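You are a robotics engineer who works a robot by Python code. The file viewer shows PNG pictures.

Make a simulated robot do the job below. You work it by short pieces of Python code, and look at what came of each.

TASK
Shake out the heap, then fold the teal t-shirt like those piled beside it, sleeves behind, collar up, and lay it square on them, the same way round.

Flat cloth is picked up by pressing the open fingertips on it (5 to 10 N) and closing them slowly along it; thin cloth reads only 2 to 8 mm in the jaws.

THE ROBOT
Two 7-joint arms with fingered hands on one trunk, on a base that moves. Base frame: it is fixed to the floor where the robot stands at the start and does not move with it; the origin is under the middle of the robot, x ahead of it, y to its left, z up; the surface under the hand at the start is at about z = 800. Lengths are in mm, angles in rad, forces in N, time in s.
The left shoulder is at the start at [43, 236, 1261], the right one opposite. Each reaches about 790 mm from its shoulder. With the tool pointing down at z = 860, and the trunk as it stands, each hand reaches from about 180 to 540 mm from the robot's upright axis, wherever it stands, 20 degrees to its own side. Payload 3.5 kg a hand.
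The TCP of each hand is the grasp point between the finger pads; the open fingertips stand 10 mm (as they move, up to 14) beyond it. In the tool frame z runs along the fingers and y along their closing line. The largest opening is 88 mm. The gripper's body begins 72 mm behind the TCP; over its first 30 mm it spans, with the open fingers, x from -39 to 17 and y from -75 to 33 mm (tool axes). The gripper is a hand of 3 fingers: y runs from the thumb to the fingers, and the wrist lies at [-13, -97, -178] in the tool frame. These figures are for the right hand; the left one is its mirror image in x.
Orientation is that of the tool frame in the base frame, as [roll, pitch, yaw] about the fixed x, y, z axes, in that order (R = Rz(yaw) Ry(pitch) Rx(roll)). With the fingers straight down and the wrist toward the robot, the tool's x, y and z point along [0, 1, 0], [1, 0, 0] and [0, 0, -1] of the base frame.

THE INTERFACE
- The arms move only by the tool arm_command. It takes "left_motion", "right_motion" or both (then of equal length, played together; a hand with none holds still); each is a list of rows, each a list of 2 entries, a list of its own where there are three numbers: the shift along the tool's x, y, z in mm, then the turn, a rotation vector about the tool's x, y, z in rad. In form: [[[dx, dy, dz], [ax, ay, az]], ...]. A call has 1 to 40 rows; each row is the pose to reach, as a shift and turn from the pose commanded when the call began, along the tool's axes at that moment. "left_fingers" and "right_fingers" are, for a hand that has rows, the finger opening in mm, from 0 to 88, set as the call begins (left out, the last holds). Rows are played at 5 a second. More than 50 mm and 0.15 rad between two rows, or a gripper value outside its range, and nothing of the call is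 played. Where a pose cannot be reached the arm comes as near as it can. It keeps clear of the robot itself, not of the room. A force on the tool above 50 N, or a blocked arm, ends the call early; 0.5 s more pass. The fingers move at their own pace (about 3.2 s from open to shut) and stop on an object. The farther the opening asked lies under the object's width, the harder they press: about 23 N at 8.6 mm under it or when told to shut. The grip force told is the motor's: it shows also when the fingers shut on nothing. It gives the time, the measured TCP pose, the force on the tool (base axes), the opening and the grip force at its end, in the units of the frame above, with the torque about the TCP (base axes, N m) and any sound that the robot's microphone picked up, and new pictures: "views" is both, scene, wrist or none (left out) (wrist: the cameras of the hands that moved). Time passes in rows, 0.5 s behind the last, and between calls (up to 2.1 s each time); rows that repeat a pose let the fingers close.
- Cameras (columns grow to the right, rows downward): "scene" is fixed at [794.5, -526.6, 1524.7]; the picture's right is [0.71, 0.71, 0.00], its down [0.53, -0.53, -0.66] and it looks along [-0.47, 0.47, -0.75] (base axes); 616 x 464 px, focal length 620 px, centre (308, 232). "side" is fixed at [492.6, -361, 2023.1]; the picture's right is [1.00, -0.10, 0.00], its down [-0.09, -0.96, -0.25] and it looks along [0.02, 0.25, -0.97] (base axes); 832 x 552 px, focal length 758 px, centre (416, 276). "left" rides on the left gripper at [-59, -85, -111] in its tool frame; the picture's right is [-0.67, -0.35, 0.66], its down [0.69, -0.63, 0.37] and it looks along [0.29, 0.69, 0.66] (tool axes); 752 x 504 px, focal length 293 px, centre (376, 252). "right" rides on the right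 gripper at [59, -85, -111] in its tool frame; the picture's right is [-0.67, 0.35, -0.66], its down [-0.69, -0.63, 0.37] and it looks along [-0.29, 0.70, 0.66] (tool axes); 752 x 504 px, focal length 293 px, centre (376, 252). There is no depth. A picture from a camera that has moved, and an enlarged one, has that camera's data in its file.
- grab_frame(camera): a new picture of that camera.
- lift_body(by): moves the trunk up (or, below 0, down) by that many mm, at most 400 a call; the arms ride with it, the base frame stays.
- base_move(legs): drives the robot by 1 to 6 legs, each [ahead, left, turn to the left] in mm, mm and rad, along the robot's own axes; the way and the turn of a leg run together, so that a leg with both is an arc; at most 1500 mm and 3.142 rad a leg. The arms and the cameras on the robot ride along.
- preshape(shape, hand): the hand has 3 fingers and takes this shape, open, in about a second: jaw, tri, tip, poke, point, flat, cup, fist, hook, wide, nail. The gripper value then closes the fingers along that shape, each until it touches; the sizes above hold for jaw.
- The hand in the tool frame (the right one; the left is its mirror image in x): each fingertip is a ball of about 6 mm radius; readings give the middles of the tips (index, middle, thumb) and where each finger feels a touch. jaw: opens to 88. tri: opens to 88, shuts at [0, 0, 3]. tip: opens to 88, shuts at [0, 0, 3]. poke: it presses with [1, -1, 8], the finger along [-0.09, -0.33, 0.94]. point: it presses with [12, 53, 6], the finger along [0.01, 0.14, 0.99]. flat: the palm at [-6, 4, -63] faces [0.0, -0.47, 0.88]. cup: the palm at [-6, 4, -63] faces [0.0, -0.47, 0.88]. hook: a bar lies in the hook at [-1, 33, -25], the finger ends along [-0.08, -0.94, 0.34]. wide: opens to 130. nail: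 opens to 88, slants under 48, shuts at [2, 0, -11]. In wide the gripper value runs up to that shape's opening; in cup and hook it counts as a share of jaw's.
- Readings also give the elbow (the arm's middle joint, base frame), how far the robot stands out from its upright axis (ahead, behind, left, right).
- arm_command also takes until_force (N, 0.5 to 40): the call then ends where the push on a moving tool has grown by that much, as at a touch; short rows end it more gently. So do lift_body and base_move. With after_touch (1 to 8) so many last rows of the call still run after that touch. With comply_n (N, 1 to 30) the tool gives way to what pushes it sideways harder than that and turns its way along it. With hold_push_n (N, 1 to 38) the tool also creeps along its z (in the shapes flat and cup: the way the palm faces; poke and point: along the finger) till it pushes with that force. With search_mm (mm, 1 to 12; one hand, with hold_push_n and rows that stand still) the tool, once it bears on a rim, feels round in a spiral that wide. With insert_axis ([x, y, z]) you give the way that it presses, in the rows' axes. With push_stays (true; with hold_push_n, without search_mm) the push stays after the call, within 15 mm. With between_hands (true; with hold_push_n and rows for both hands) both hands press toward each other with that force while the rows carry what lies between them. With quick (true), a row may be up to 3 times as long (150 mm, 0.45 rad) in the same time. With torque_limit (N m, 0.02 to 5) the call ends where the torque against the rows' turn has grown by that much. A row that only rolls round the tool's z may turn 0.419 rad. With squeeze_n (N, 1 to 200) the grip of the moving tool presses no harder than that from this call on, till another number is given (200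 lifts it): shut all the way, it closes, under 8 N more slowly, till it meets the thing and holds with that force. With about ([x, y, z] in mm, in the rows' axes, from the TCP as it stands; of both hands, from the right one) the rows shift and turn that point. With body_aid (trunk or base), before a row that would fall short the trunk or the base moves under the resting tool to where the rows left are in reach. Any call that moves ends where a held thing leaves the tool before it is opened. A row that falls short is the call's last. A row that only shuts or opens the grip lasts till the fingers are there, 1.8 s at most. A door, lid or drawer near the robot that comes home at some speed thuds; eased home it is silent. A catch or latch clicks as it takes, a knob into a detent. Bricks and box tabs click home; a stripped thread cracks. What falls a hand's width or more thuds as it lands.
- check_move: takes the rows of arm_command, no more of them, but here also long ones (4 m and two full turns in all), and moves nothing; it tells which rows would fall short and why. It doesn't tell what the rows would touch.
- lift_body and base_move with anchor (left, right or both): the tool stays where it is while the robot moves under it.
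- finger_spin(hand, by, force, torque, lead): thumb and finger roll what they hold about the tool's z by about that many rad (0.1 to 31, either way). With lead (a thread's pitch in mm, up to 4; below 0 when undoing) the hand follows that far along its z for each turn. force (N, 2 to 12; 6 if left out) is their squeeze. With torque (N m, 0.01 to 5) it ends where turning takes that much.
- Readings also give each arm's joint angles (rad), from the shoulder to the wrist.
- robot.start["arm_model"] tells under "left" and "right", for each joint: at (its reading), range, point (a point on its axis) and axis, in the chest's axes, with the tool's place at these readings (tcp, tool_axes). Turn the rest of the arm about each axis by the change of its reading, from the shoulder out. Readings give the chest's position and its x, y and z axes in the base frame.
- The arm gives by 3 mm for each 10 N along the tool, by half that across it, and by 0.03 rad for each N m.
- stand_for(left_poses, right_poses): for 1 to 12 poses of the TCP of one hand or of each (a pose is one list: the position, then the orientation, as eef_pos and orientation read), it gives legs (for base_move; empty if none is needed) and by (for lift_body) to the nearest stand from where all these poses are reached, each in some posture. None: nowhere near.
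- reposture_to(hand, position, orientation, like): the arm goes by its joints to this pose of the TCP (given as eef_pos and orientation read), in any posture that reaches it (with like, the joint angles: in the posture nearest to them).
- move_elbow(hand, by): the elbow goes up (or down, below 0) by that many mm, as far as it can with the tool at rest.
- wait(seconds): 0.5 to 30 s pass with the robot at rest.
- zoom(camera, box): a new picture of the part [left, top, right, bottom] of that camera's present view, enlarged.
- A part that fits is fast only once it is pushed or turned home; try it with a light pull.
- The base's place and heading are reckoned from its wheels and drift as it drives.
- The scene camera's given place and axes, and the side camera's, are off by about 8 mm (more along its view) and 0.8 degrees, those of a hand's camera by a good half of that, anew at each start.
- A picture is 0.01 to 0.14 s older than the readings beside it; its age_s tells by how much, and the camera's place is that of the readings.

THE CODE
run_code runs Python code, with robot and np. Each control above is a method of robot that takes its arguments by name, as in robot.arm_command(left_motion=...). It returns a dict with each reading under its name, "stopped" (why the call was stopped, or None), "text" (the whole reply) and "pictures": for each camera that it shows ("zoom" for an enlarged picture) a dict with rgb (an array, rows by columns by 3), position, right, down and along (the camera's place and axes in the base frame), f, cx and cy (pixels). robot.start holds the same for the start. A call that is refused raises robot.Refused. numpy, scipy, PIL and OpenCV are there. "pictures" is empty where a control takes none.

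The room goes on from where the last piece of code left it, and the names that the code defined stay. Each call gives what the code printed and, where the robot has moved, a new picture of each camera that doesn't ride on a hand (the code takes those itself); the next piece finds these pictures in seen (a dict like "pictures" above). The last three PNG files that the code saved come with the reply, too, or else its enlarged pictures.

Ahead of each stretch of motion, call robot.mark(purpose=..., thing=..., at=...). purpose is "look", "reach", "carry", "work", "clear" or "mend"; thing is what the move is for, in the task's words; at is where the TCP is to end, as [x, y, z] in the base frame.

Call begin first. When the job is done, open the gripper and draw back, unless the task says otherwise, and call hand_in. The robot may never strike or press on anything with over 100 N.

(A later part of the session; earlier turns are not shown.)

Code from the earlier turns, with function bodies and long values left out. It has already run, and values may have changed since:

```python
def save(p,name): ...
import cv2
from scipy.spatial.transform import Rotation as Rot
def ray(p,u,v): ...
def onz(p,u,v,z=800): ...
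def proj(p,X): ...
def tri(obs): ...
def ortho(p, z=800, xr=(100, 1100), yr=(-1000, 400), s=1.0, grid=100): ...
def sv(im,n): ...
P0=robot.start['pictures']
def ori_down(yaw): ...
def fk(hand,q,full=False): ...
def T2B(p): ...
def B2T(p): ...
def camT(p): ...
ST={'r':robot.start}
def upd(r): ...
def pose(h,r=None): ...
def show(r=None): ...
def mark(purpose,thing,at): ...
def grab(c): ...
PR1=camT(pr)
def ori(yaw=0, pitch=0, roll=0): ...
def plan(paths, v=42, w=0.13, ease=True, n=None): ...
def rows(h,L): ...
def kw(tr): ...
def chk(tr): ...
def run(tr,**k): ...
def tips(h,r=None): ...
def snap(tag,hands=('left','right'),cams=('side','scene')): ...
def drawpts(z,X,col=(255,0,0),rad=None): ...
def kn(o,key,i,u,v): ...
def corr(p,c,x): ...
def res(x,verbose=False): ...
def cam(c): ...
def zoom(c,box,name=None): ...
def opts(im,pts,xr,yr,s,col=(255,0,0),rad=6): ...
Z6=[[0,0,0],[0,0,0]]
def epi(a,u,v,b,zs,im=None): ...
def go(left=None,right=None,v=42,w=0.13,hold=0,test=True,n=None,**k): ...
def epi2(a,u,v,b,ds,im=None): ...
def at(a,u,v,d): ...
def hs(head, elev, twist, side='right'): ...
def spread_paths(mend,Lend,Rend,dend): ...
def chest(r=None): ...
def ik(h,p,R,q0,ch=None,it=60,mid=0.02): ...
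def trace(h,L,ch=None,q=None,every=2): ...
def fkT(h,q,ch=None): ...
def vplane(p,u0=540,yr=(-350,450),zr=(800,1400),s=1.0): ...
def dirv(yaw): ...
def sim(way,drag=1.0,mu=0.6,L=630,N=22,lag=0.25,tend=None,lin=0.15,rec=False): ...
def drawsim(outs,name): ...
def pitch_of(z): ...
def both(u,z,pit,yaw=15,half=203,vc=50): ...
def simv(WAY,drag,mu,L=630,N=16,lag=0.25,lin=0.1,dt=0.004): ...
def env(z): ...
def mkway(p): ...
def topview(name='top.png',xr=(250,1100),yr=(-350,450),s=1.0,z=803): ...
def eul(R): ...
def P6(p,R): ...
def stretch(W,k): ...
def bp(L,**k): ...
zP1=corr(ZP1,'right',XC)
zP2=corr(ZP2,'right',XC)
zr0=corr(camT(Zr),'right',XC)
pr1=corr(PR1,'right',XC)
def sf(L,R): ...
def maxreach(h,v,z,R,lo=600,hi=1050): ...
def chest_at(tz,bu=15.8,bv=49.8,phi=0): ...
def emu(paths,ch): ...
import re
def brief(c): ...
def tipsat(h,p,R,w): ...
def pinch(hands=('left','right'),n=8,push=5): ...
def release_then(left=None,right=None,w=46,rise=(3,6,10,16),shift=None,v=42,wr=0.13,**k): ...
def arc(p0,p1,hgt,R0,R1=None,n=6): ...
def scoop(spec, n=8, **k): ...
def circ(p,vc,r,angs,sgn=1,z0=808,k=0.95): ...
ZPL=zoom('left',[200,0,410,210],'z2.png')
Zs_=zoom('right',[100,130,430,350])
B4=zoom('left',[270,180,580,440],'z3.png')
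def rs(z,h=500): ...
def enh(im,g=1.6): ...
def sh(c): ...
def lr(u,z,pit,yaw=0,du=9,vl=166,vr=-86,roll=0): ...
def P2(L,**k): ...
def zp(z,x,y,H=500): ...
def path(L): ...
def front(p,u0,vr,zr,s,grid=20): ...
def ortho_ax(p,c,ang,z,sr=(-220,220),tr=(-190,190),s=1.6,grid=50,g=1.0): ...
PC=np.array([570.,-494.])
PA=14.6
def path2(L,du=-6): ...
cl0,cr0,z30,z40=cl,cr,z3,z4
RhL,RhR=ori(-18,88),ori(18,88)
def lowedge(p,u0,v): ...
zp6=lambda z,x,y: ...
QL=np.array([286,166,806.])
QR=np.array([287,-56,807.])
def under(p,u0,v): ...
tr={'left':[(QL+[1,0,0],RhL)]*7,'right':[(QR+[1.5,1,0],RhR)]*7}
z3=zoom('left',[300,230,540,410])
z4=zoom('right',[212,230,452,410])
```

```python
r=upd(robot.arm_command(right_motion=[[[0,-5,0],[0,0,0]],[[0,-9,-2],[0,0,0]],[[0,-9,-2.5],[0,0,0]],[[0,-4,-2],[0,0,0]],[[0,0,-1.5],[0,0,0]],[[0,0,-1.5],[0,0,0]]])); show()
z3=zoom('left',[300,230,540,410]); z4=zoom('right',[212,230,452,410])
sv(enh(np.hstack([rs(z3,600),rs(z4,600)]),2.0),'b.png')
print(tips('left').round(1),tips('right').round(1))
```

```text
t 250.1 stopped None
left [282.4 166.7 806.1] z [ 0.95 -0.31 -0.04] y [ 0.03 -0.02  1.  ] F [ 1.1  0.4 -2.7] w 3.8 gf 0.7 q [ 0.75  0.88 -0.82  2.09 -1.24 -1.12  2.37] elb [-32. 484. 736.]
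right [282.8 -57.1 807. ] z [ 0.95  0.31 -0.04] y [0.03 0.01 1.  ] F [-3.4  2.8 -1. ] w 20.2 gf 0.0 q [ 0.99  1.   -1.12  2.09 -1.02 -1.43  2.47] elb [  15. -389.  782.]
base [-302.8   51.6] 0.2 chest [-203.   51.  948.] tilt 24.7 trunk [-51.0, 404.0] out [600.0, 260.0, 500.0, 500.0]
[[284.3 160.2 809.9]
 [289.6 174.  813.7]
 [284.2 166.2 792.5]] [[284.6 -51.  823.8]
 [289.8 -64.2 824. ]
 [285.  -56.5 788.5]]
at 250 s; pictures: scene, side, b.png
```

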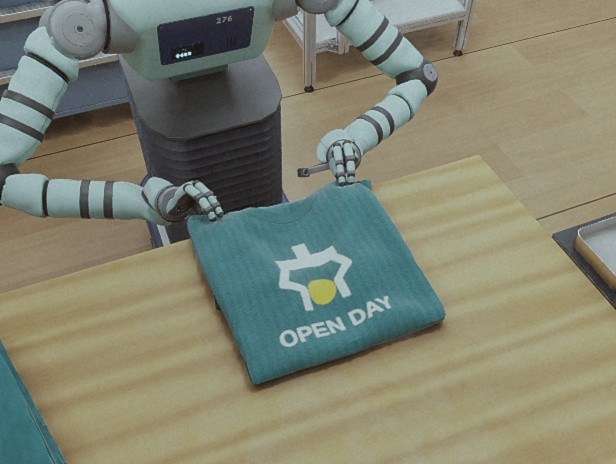

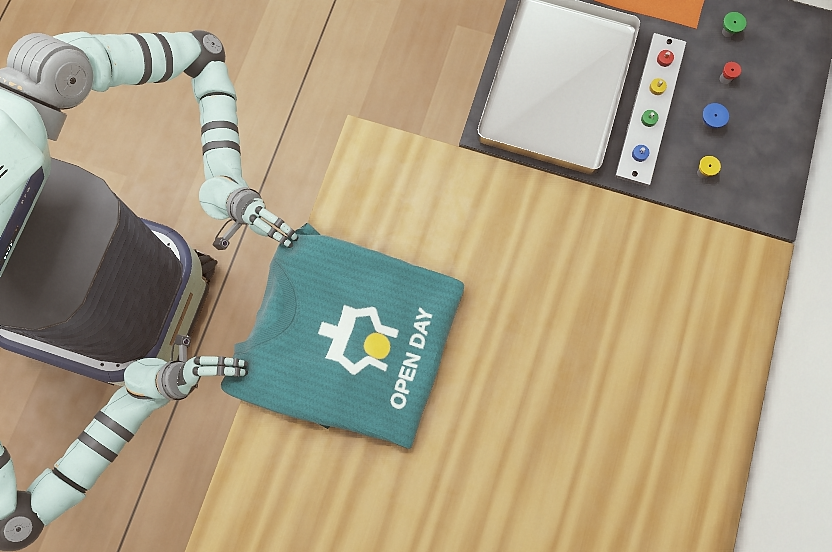

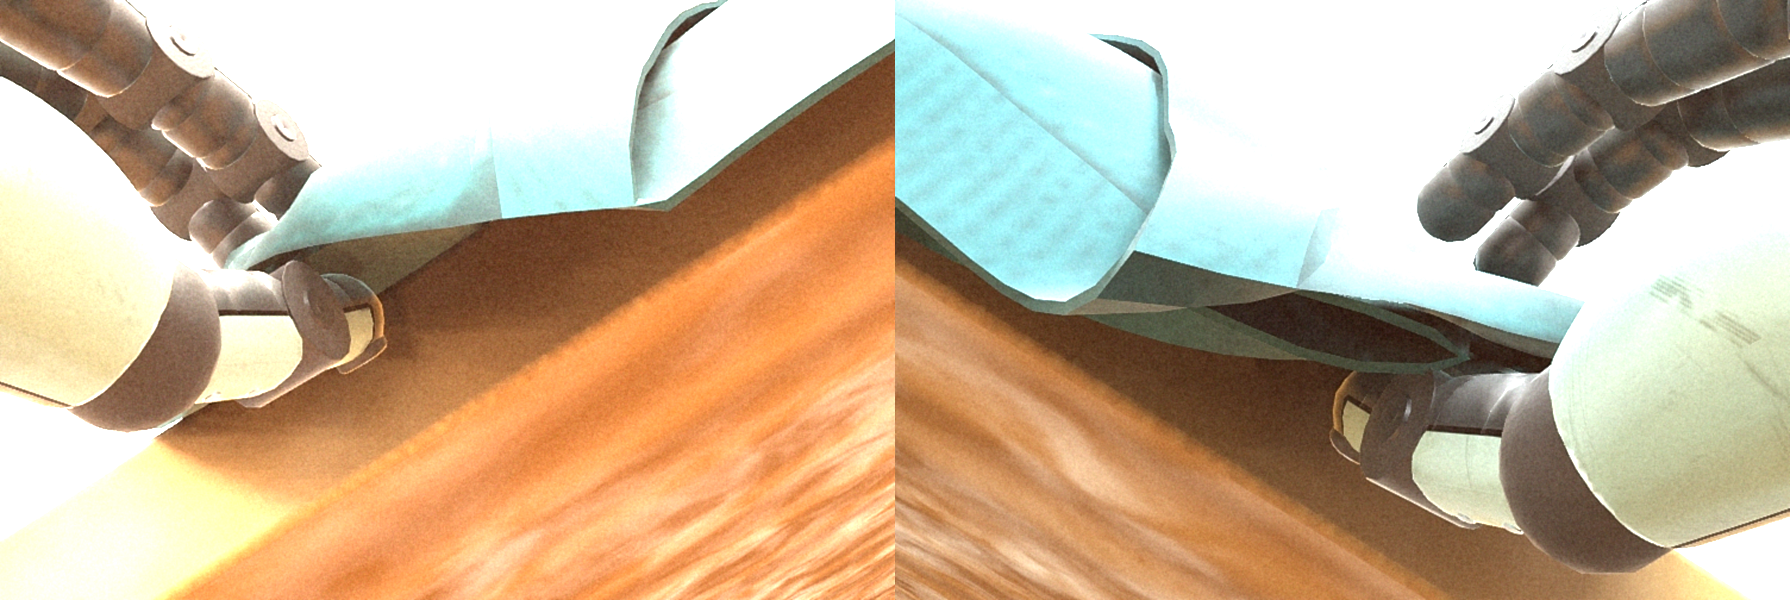

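```python
mark('reach','collar-end corners of the folded t-shirt',pose('right')[0])
r=upd(robot.arm_command(left_motion=[Z6]*6,right_motion=[Z6]*6,left_fingers=0,right_fingers=0)); show()
z3=zoom('left',[300,230,540,410]); z4=zoom('right',[212,230,452,410])
sv(enh(np.hstack([rs(z3,600),rs(z4,600)]),2.0),'b.png')
print(tips('left').round(1),tips('right').round(1))
zs=zoom('side',[190,180,500,480]); im=ortho(zs,z=815,xr=(220,620),yr=(-150,240),s=2.2,grid=50); sv(im,'c.png')
```

```text
t 252.5 stopped None
left [281.9 167.  807.9] z [ 0.95 -0.31 -0.03] y [ 0.03 -0.01  1.  ] F [0.2 1.7 0.5] w 0.0 gf 22.6 q [ 0.75  0.88 -0.82  2.09 -1.25 -1.12  2.37] elb [-31. 484. 736.]
right [282.4 -56.9 807.7] z [ 0.95  0.31 -0.04] y [0.03 0.01 1.  ] F [-3.7  3.   0.5] w 0.0 gf 23.4 q [ 0.99  1.   -1.12  2.09 -1.02 -1.42  2.47] elb [  15. -389.  783.]
base [-302.8   51.6] 0.2 chest [-203.   51.  948.] tilt 24.7 trunk [-51.0, 404.0] out [600.0, 260.0, 500.0, 500.0]
[[284.2 161.2 809.9]
 [288.2 173.1 811.4]
 [282.9 165.3 798. ]] [[284.9 -50.5 811.1]
 [290.3 -67.1 812.9]
 [285.5 -55.7 796.5]]
at 253 s; pictures: scene, side, b.png, c.png
```

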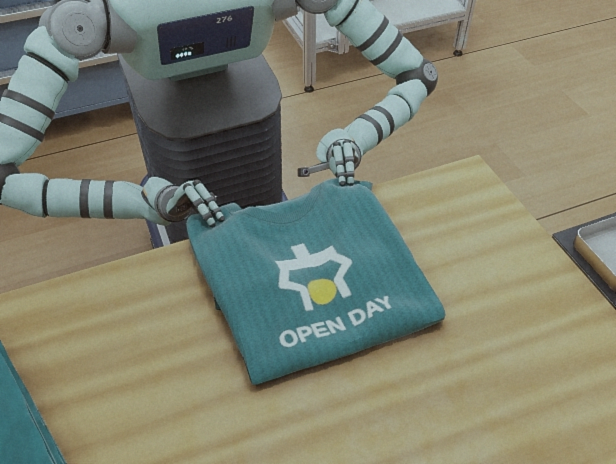

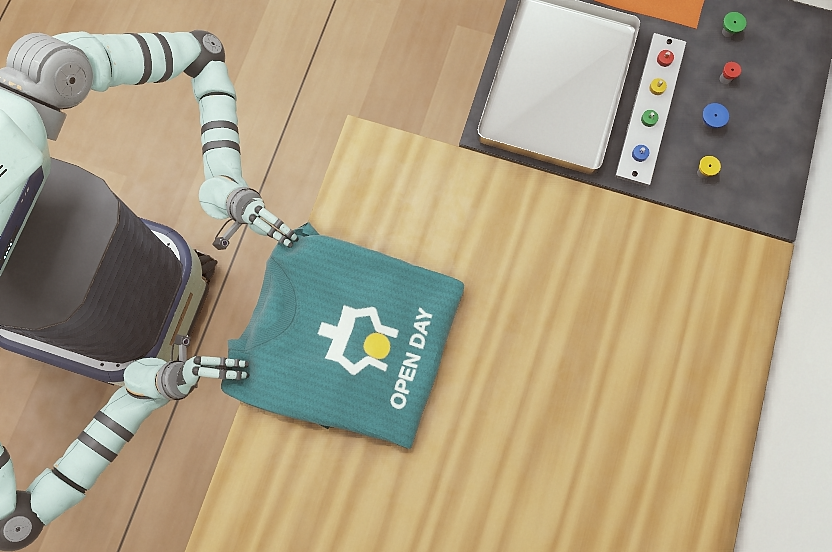

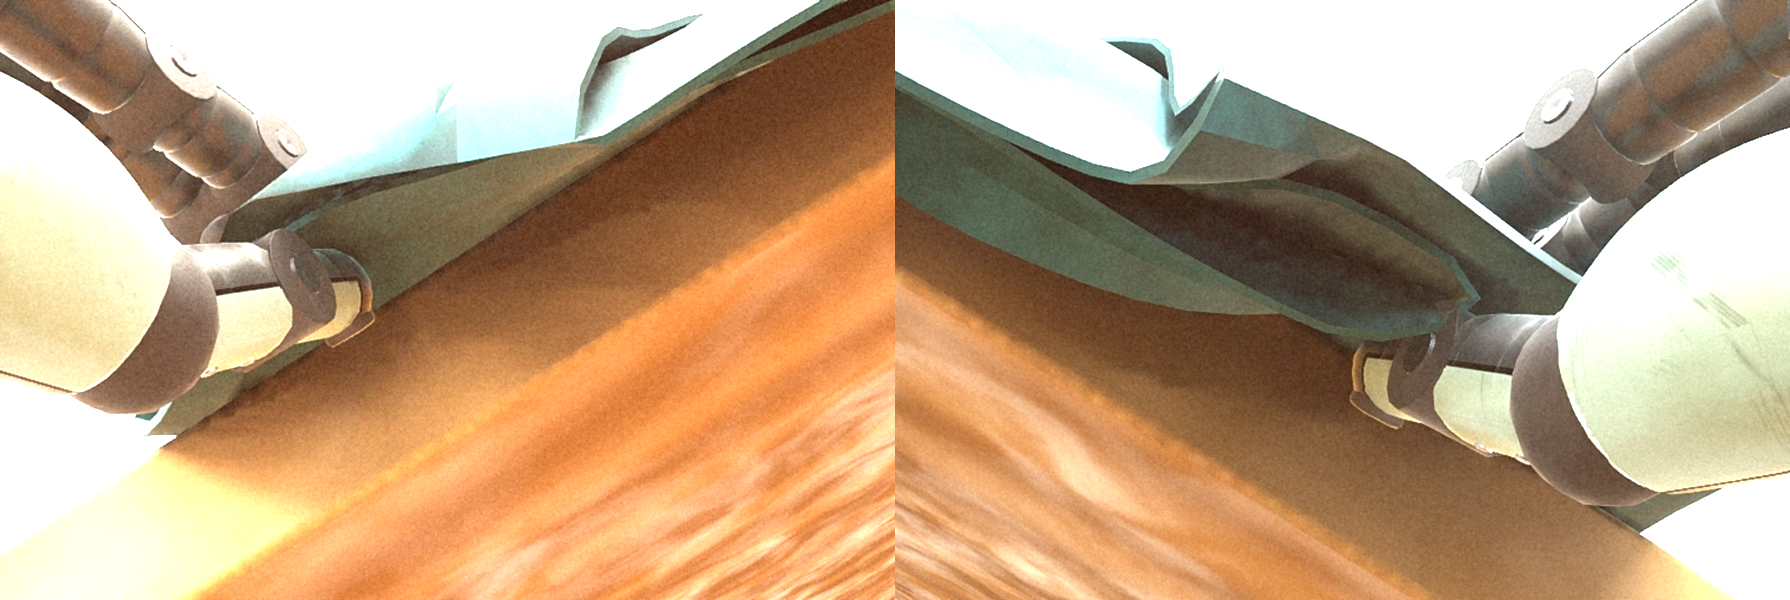

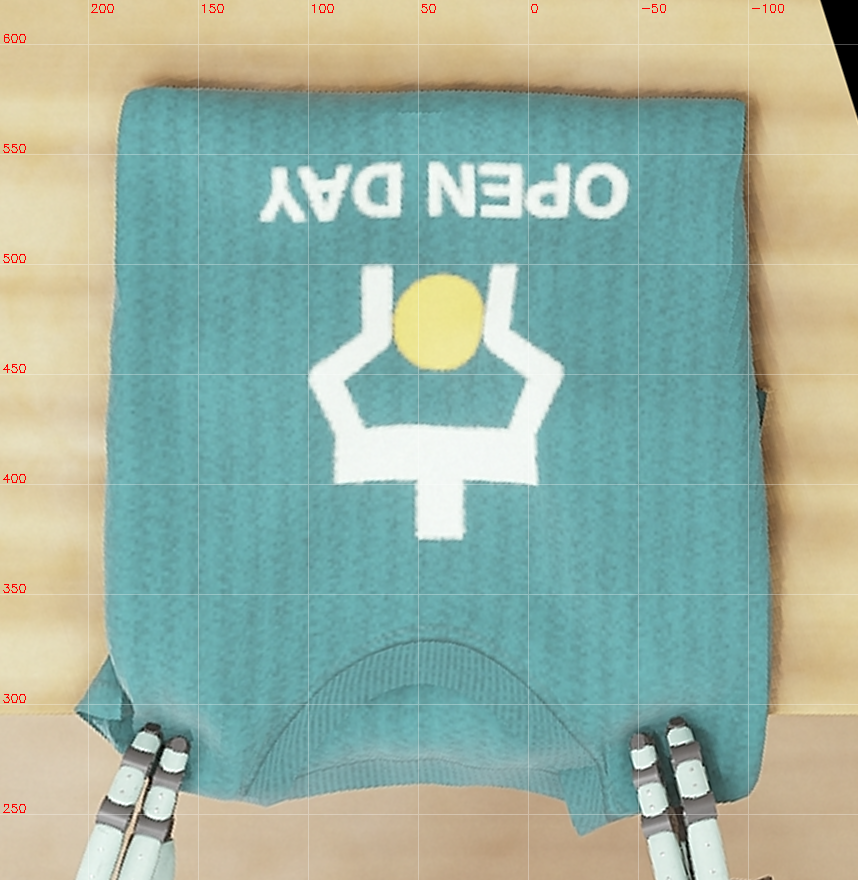

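```python
GL0,RL0=pose('left'); GR0,RR0=pose('right'); GM0=(GL0+GR0)/2
def hold2(mid,dp=0,head=0,spread=0):
    # both hands as one rigid pair: mid = middle of the TCPs, dp = degrees tipped down from the grasp, head = heading
    Rz=Rot.from_euler('z',head,degrees=True).as_matrix(); Ry=Rot.from_euler('y',dp,degrees=True).as_matrix()
    h=(GL0[1]-GR0[1])/2+spread; m=np.array(mid,float)
    return (m+Rz@[0,h,0],Rz@Ry@RL0),(m+Rz@[0,-h,0],Rz@Ry@RR0)
def H2(L):
    s=[hold2(*x) for x in L]; return {'left':[a for a,b in s],'right':[b for a,b in s]}
print(GM0)
mark('carry','folded teal t-shirt',[465,-638,872])
go(**H2([([281,55,830],0),([292,55,870],4),([318,55,915],10)]),v=18)
sv(enh(np.hstack([cam('left')['rgb'],cam('right')['rgb']]),1.5),'b.png')
z1=zoom('scene',[150,100,470,400]); save(z1,'a.png')
sv(np.hstack([P0['right']['rgb'],PR1['rgb']]).astype(np.uint8),'c.png')
```

```text
[282.16679738  55.04508112 807.8       ]
t 255.3 stopped None
left [319.3 166.6 912.4] z [ 0.93 -0.31 -0.2 ] y [ 0.2  -0.01  0.98] F [-0.   2.2 -2.3] w 0.0 gf 22.4 q [ 0.98  0.98 -0.64  2.26 -0.5  -1.06  1.91] elb [ 20. 491. 789.]
right [318.7 -57.6 915. ] z [ 0.93  0.31 -0.2 ] y [0.21 0.01 0.98] F [-3.7  1.4 -1.1] w 0.0 gf 22.7 q [ 1.22  1.13 -0.94  2.28 -0.42 -1.31  2.17] elb [  48. -400.  852.]
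base [-302.8   51.6] 0.2 chest [-202.   51.  948.] tilt 24.7 trunk [-51.0, 404.0] out [640.0, 260.0, 510.0, 520.0]
at 255 s; pictures: scene, side, b.png, a.png, c.png
```

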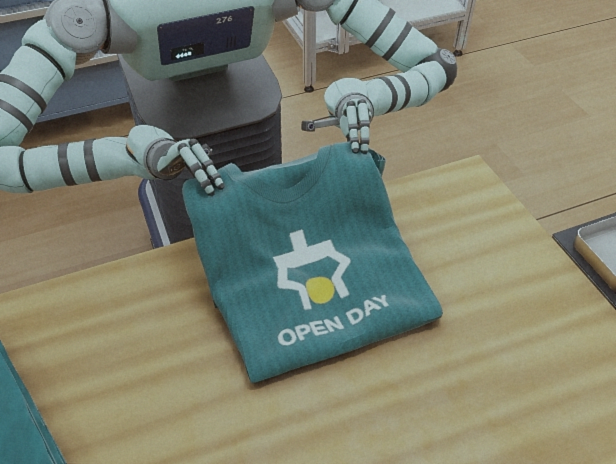

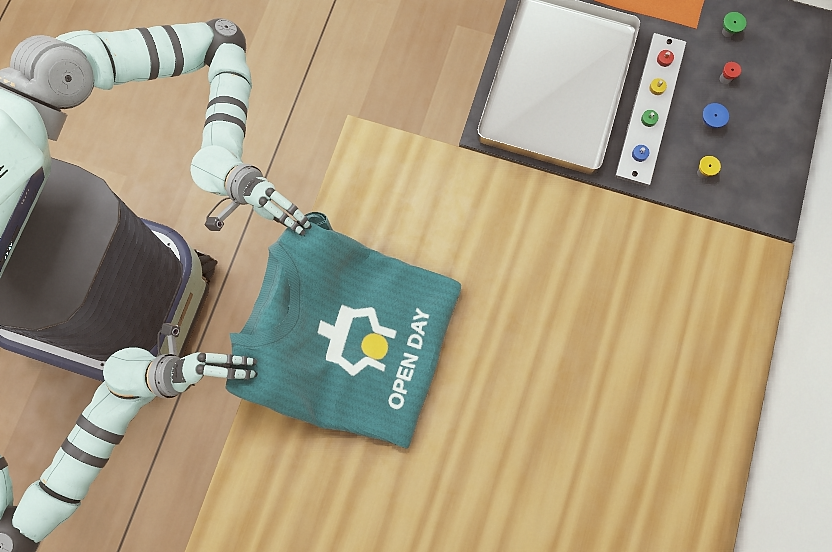

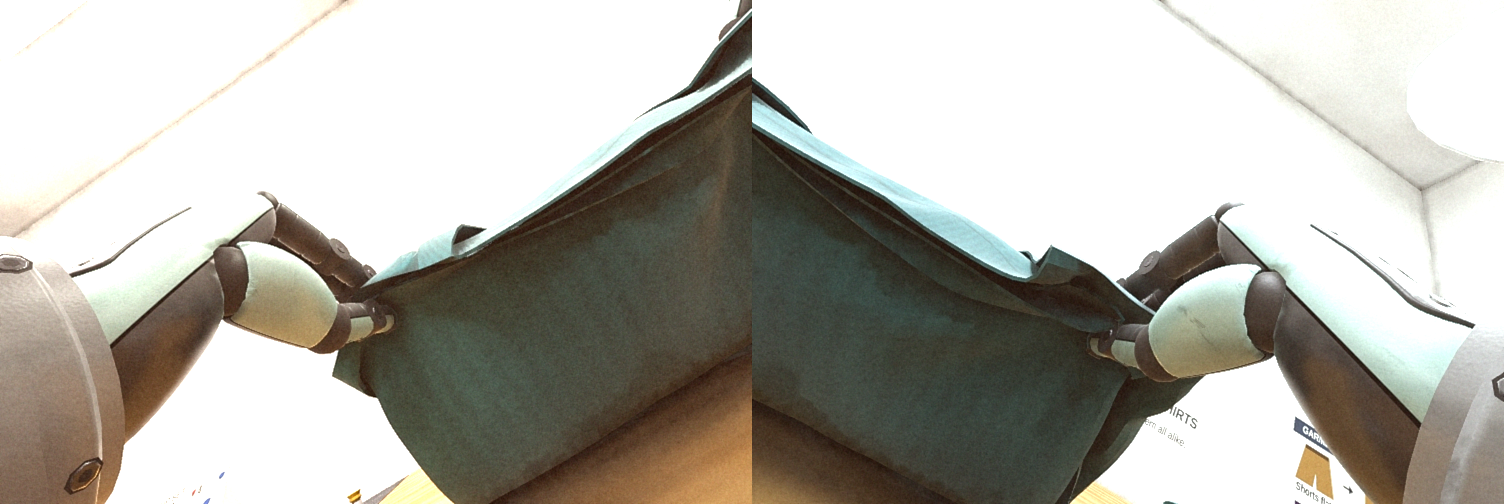

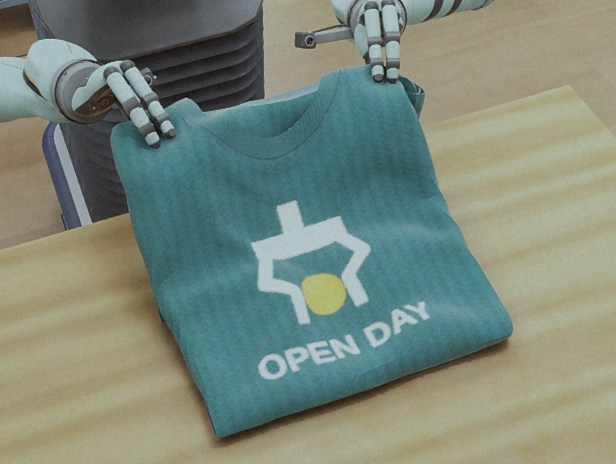

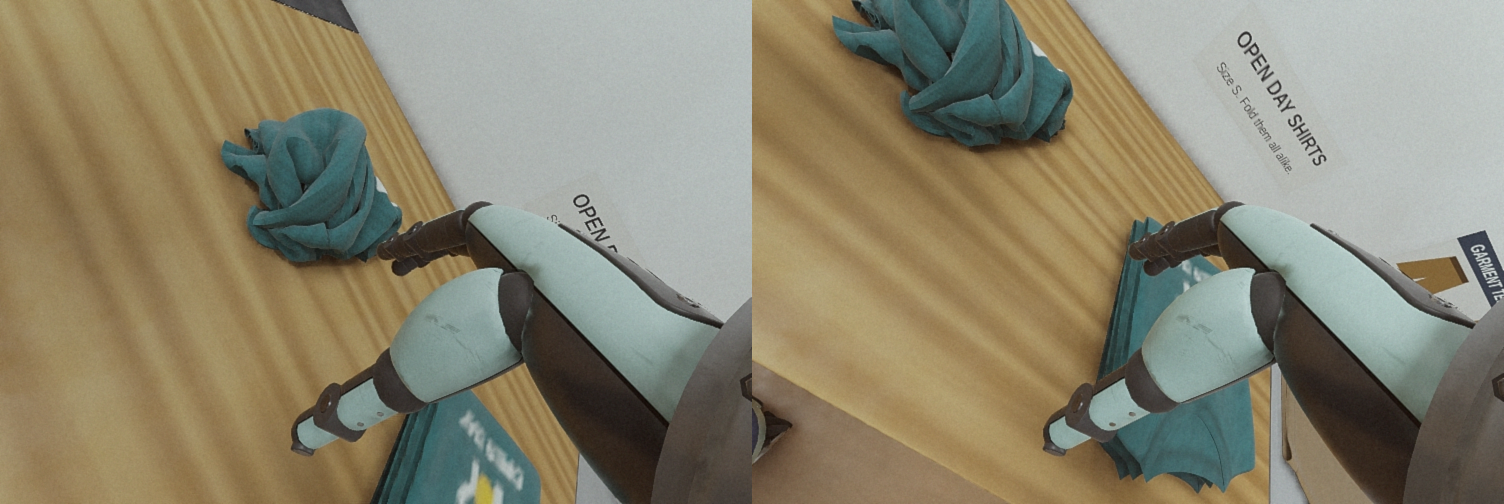

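```python
def pf(s,t,z,c=None,a=None):
    c=PC if c is None else c; a=np.radians(PA if a is None else a)
    return [c[0]+s*np.cos(a)-t*np.sin(a),c[1]+s*np.sin(a)+t*np.cos(a),z]
f2=lambda c:'ok' if 'short' not in c else '|'.join(x[:1]+':'+re.search(r'short: row ([\d, ]+)',x).group(1)+'('+sh(x)+')' for x in c.split(' | ') if 'short' in x)
for tz in (0,-60):
  for bu,bv,ph in [(-60,-400,0),(-110,-400,0),(-60,-500,5),(-110,-500,5),(-60,-600,10),(-110,-600,10),(-60,-660,14.6),(-110,-670,14.6)]:
    ch=chest_at(tz,bu,bv,ph)
    m0=np.array([bu,bv,0])+Rot.from_euler('z',ph,degrees=True).apply([700,3,1200])
    L=[(m0,40,ph),(pf(170,12,1190),35,PA),(pf(170,12,1160),35,PA),(pf(60,12,1090),35,PA),(pf(-50,12,990),33,PA),(pf(-120,12,910),33,PA),(pf(-140,12,874),33,PA),(pf(-200,12,900),33,PA)]
    print(tz,(bu,bv,ph),f2(emu(H2(L),ch)))
```

```text
0 (-60, -400, 0) l:8 (65)|r:2, 3 (17)
0 (-110, -400, 0) l:8 (11)|r:2, 3, 4 (62*)
0 (-60, -500, 5) l:8 (65)|r:3 (20)
0 (-110, -500, 5) l:3 (21)|r:2, 3, 4 (49*)
0 (-60, -600, 10) l:8 (19)|r:3 (20)
0 (-110, -600, 10) l:2, 3 (23)|r:2, 3, 4 (48)
0 (-60, -660, 14.6) r:2, 3 (5)
0 (-110, -670, 14.6) l:2, 3, 4 (50)|r:2, 3, 4 (53)
-60 (-60, -400, 0) l:8 (64)
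-60 (-110, -400, 0) r:2, 3, 4 (45*)
-60 (-60, -500, 5) l:8 (55)
-60 (-110, -500, 5) r:2, 3 (32)
-60 (-60, -600, 10) ok
-60 (-110, -600, 10) l:3 (21)|r:2, 3 (31)
-60 (-60, -660, 14.6) ok
-60 (-110, -670, 14.6) l:2, 3 (31)|r:2, 3 (34)
at 255 s; pictures: scene, side
```

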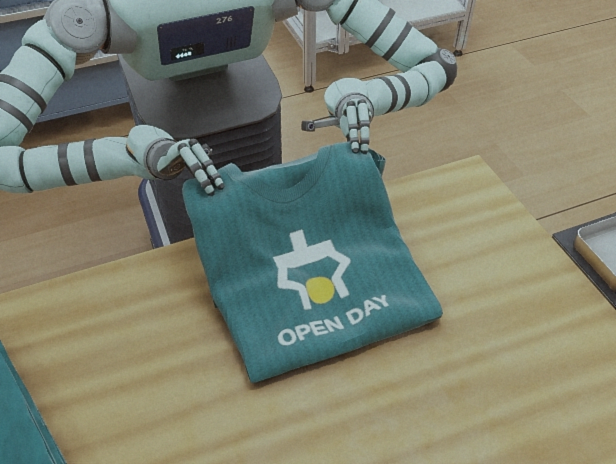

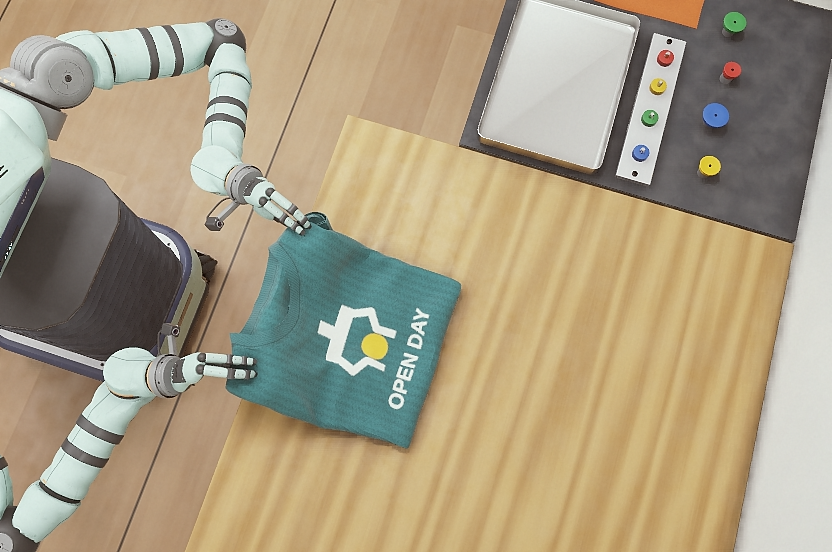

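```python
for dp in (55,45,35):
    pp=H2([([370,55,955],dp*0.5),([440,55,990],dp)])
    c=chk(plan(pp,v=28)); print(dp,f2(c),f2(emu(H2([([440,55,1205],dp)]),chest_at(-60,-303,51.5))))
    if 'short' not in c: break
go(**pp,v=28)
r=upd(robot.lift_body(by=215)); show()
sv(enh(np.hstack([cam('left')['rgb'],cam('right')['rgb']]),1.2),'b.png')
z1=zoom('scene',[100,0,470,330]); save(z1,'a.png')
```

```text
55 ok ok
t 257.3 stopped None
left [440.7 167.5 990.1] z [ 0.52 -0.31 -0.8 ] y [ 0.84 -0.01  0.55] F [ 0.3  1.2 -0.5] w 0.0 gf 23.1 q [ 1.72  1.01 -0.7   1.7   1.09 -1.29  1.42] elb [113. 443. 948.]
right [439.9 -56.4 989.6] z [ 0.52  0.31 -0.8 ] y [0.84 0.02 0.55] F [-2.4  2.1 -1.4] w 0.0 gf 23.3 q [ 1.9   1.12 -1.    1.7   1.1  -1.14  1.54] elb [ 103. -349.  996.]
base [-302.9   51.5] 0.2 chest [-202.   51.  949.] tilt 24.7 trunk [-51.0, 404.0] out [770.0, 260.0, 470.0, 470.0]
t 260.5 stopped None
left [ 442.8  167.5 1203. ] z [ 0.52 -0.3  -0.8 ] y [ 0.84 -0.01  0.55] F [ 2.5  0.7 -1.4] w 0.0 gf 23.3 q [ 1.37  0.6  -0.53  1.19  0.92 -1.06  0.97] elb [  46.  369. 1164.]
right [ 442.1  -56.7 1202.4] z [ 0.51  0.31 -0.8 ] y [0.84 0.01 0.54] F [-1.8  1.2 -0.7] w 0.0 gf 23.0 q [ 1.42  0.65 -0.67  1.19  0.95 -1.    1.06] elb [  47. -273. 1181.]
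base [-302.8   51.6] 0.2 chest [-297.   51. 1190.] tilt 5.8 trunk [-266.0, 189.0] out [770.0, 260.0, 400.0, 400.0]
at 261 s; pictures: scene, side, b.png, a.png
```

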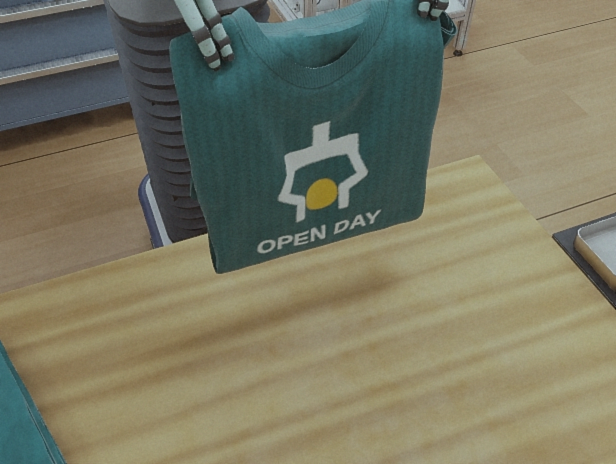

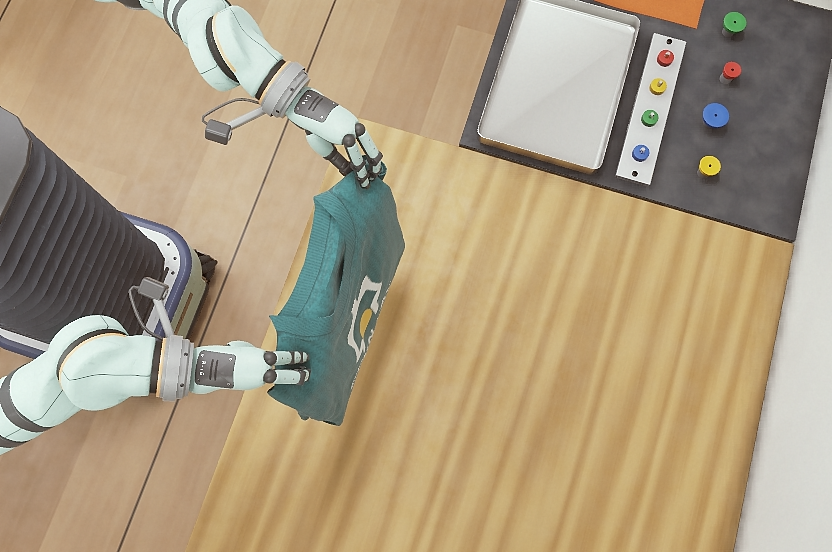

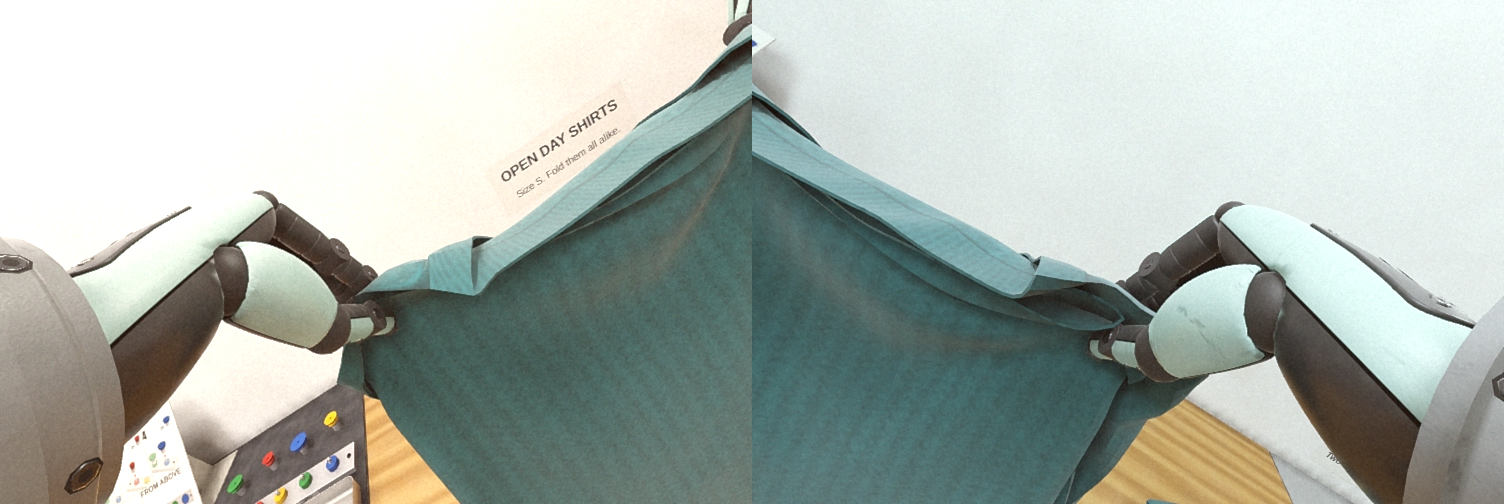

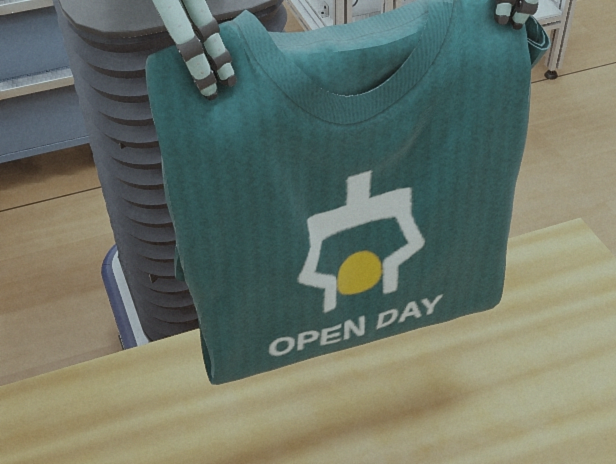

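```python
sc=cam('scene'); sd=cam('side')
print('bottom R',tri([(sc,218,273),(sd,341,425)]),'bottom L',tri([(sc,421,218),(sd,403,254)]))
print(proj(sc,np.array([[686,-315,853],[530,-358,853],[380,-400,853],[686,-315,1160.]]))[0].round(),onz(sc,0,463,853).round(),onz(sc,0,340,853).round(),onz(sc,60,463,853).round())
ims=[]
for p in (zP1,zP2,zr0,ZPL,pr1,Zs_): ims.append(ortho_ax(p,PC,PA,853,sr=(-230,220),tr=(-200,200),s=1.0))
sv(np.vstack([np.hstack(ims[:3]),np.hstack(ims[3:])]),'a.png')
sv(np.hstack([rs(ZPL,420),rs(zr0,420),rs(zP2,420)]),'b.png')
```

```text
bottom R (array([ 472.17535434, -101.16820853,  926.28018909]), [np.float64(0.9906074807126618), np.float64(0.9906074807126322)]) bottom L (array([479.99262951, 174.50079973, 921.26749411]), [np.float64(4.215622508750655), np.float64(4.215622508750594)])
[[ 86. 532.]
 [ 27. 414.]
 [-18. 324.]
 [-38. 392.]] [ 578. -392.  853.] [ 414. -380.  853.] [ 603. -331.  853.]
at 263 s; pictures: a.png, b.png
```

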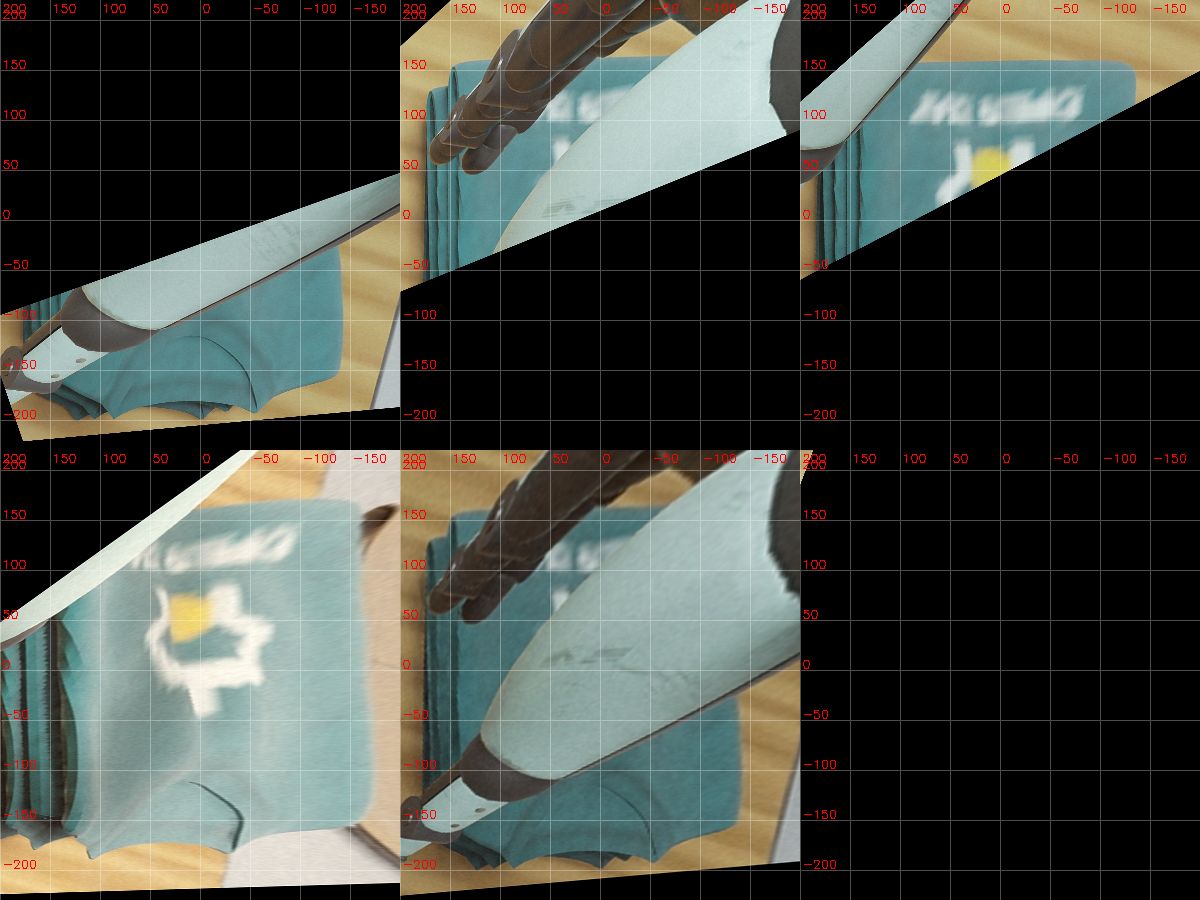

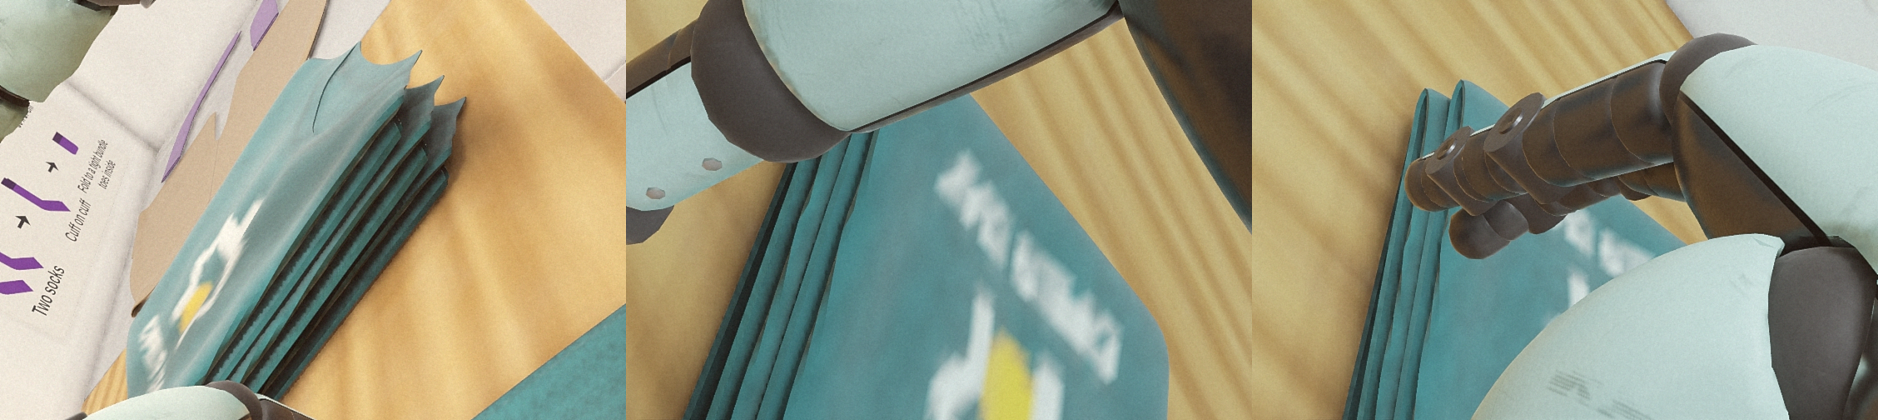

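```python
ims=[ortho(p,z=801,xr=(-300,900),yr=(-1500,-200),s=0.45,grid=100) for p in (ZPL,B4,pr1)]
sv(np.hstack(ims),'a.png')
for tz in (-60,):
  for bu,bv,ph in [(-70,-420,0),(-70,-480,4),(-70,-540,7),(-70,-590,10)]:
    ch=chest_at(tz,bu,bv,ph)
    m0=np.array([bu,bv,0])+Rot.from_euler('z',ph,degrees=True).apply([745,3,1203])
    L=[(m0,55,ph),(pf(135,20,1185),50,PA),(pf(135,20,1140),45,PA),(pf(50,18,1085),40,PA),(pf(-50,16,990),33,PA),(pf(-120,16,910),33,PA),(pf(-140,16,874),33,PA),(pf(-185,16,895),36,PA),(pf(-195,16,960),45,PA)]
    print(tz,(bu,bv,ph),np.round(m0),f2(emu(H2(L),ch)))
```

```text
-60 (-70, -420, 0) [ 675. -417. 1203.] ok
-60 (-70, -480, 4) [ 673. -425. 1203.] ok
-60 (-70, -540, 7) [ 669. -446. 1203.] ok
-60 (-70, -590, 10) [ 663. -458. 1203.] ok
at 263 s; pictures: scene, side, a.png
```

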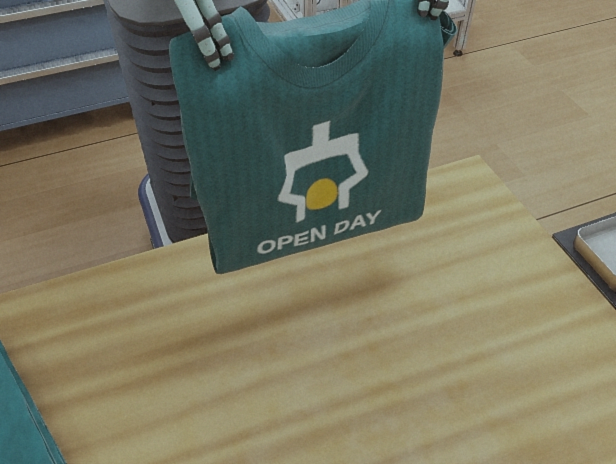

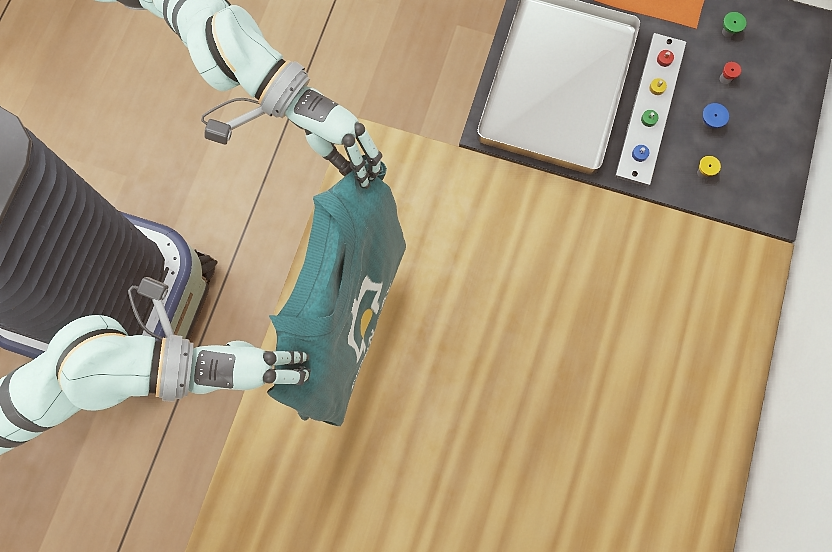

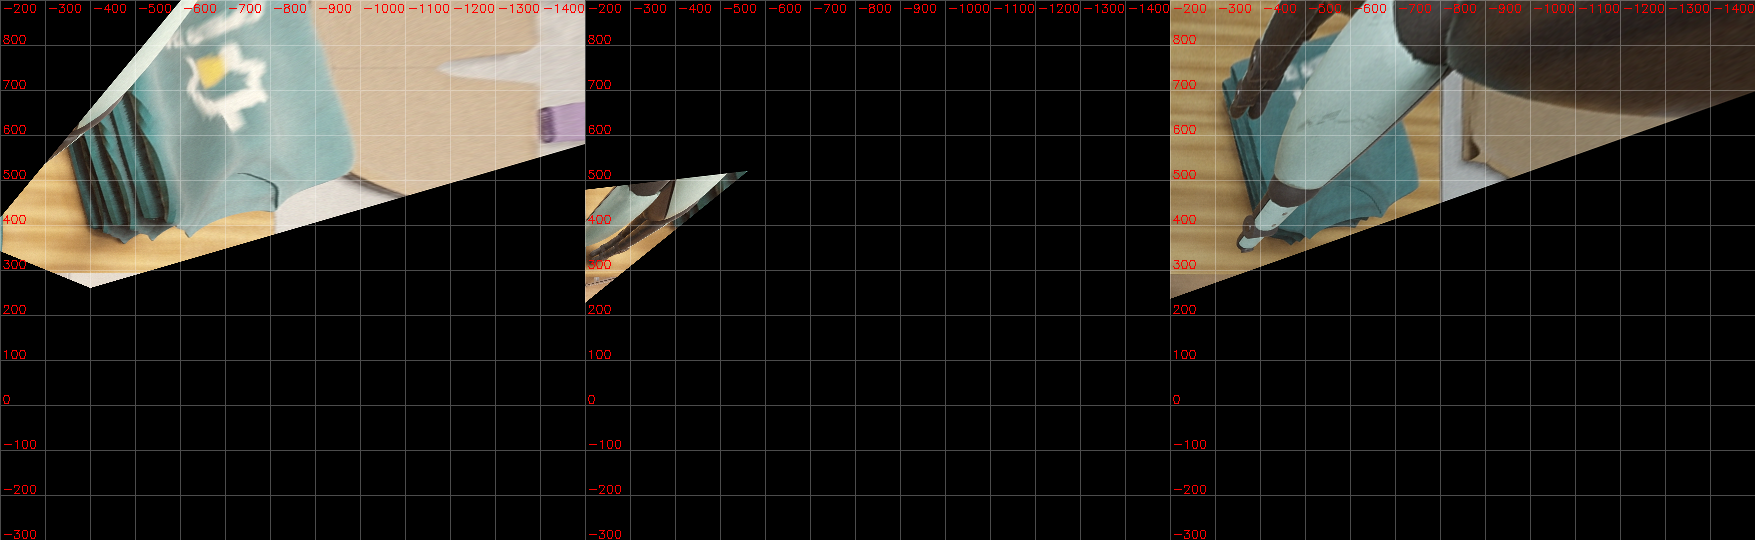

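```python
LM0={'l':cam('left'),'r':cam('right'),'zl':zoom('left',[470,60,660,220]),'zl2':zoom('left',[250,370,400,504]),'zr':zoom('right',[420,380,620,504]),'sc':cam('scene'),'sd':cam('side'),'r0':dict(ST['r'])}
mark('carry','folded teal t-shirt',[675,-529,1203])
r=upd(robot.base_move(legs=[[232,-472,0]])); show()
LM1={'l':cam('left'),'r':cam('right'),'sc':cam('scene'),'sd':cam('side')}
sv(np.hstack([LM1['l']['rgb'],LM1['r']['rgb']]).astype(np.uint8),'b.png')
```

```text
t 266.7 stopped None
left [ 666.6 -292.4 1204.4] z [ 0.52 -0.3  -0.8 ] y [ 0.83 -0.01  0.55] F [-0.   2.9 -2. ] w 0.0 gf 22.5 q [ 1.37  0.6  -0.53  1.19  0.92 -1.06  0.98] elb [ 270.  -93. 1164.]
right [ 668.1 -516.  1204. ] z [ 0.51  0.31 -0.8 ] y [0.84 0.02 0.55] F [-2.5  1.5 -0.7] w 0.0 gf 22.4 q [ 1.42  0.65 -0.67  1.19  0.95 -1.    1.06] elb [ 274. -735. 1181.]
base [ -75.7 -412.7] 0.3 chest [ -72. -413. 1190.] tilt 5.7 trunk [-266.0, 188.0] out [770.0, 260.0, 400.0, 400.0]
at 267 s; pictures: scene, side, b.png
```

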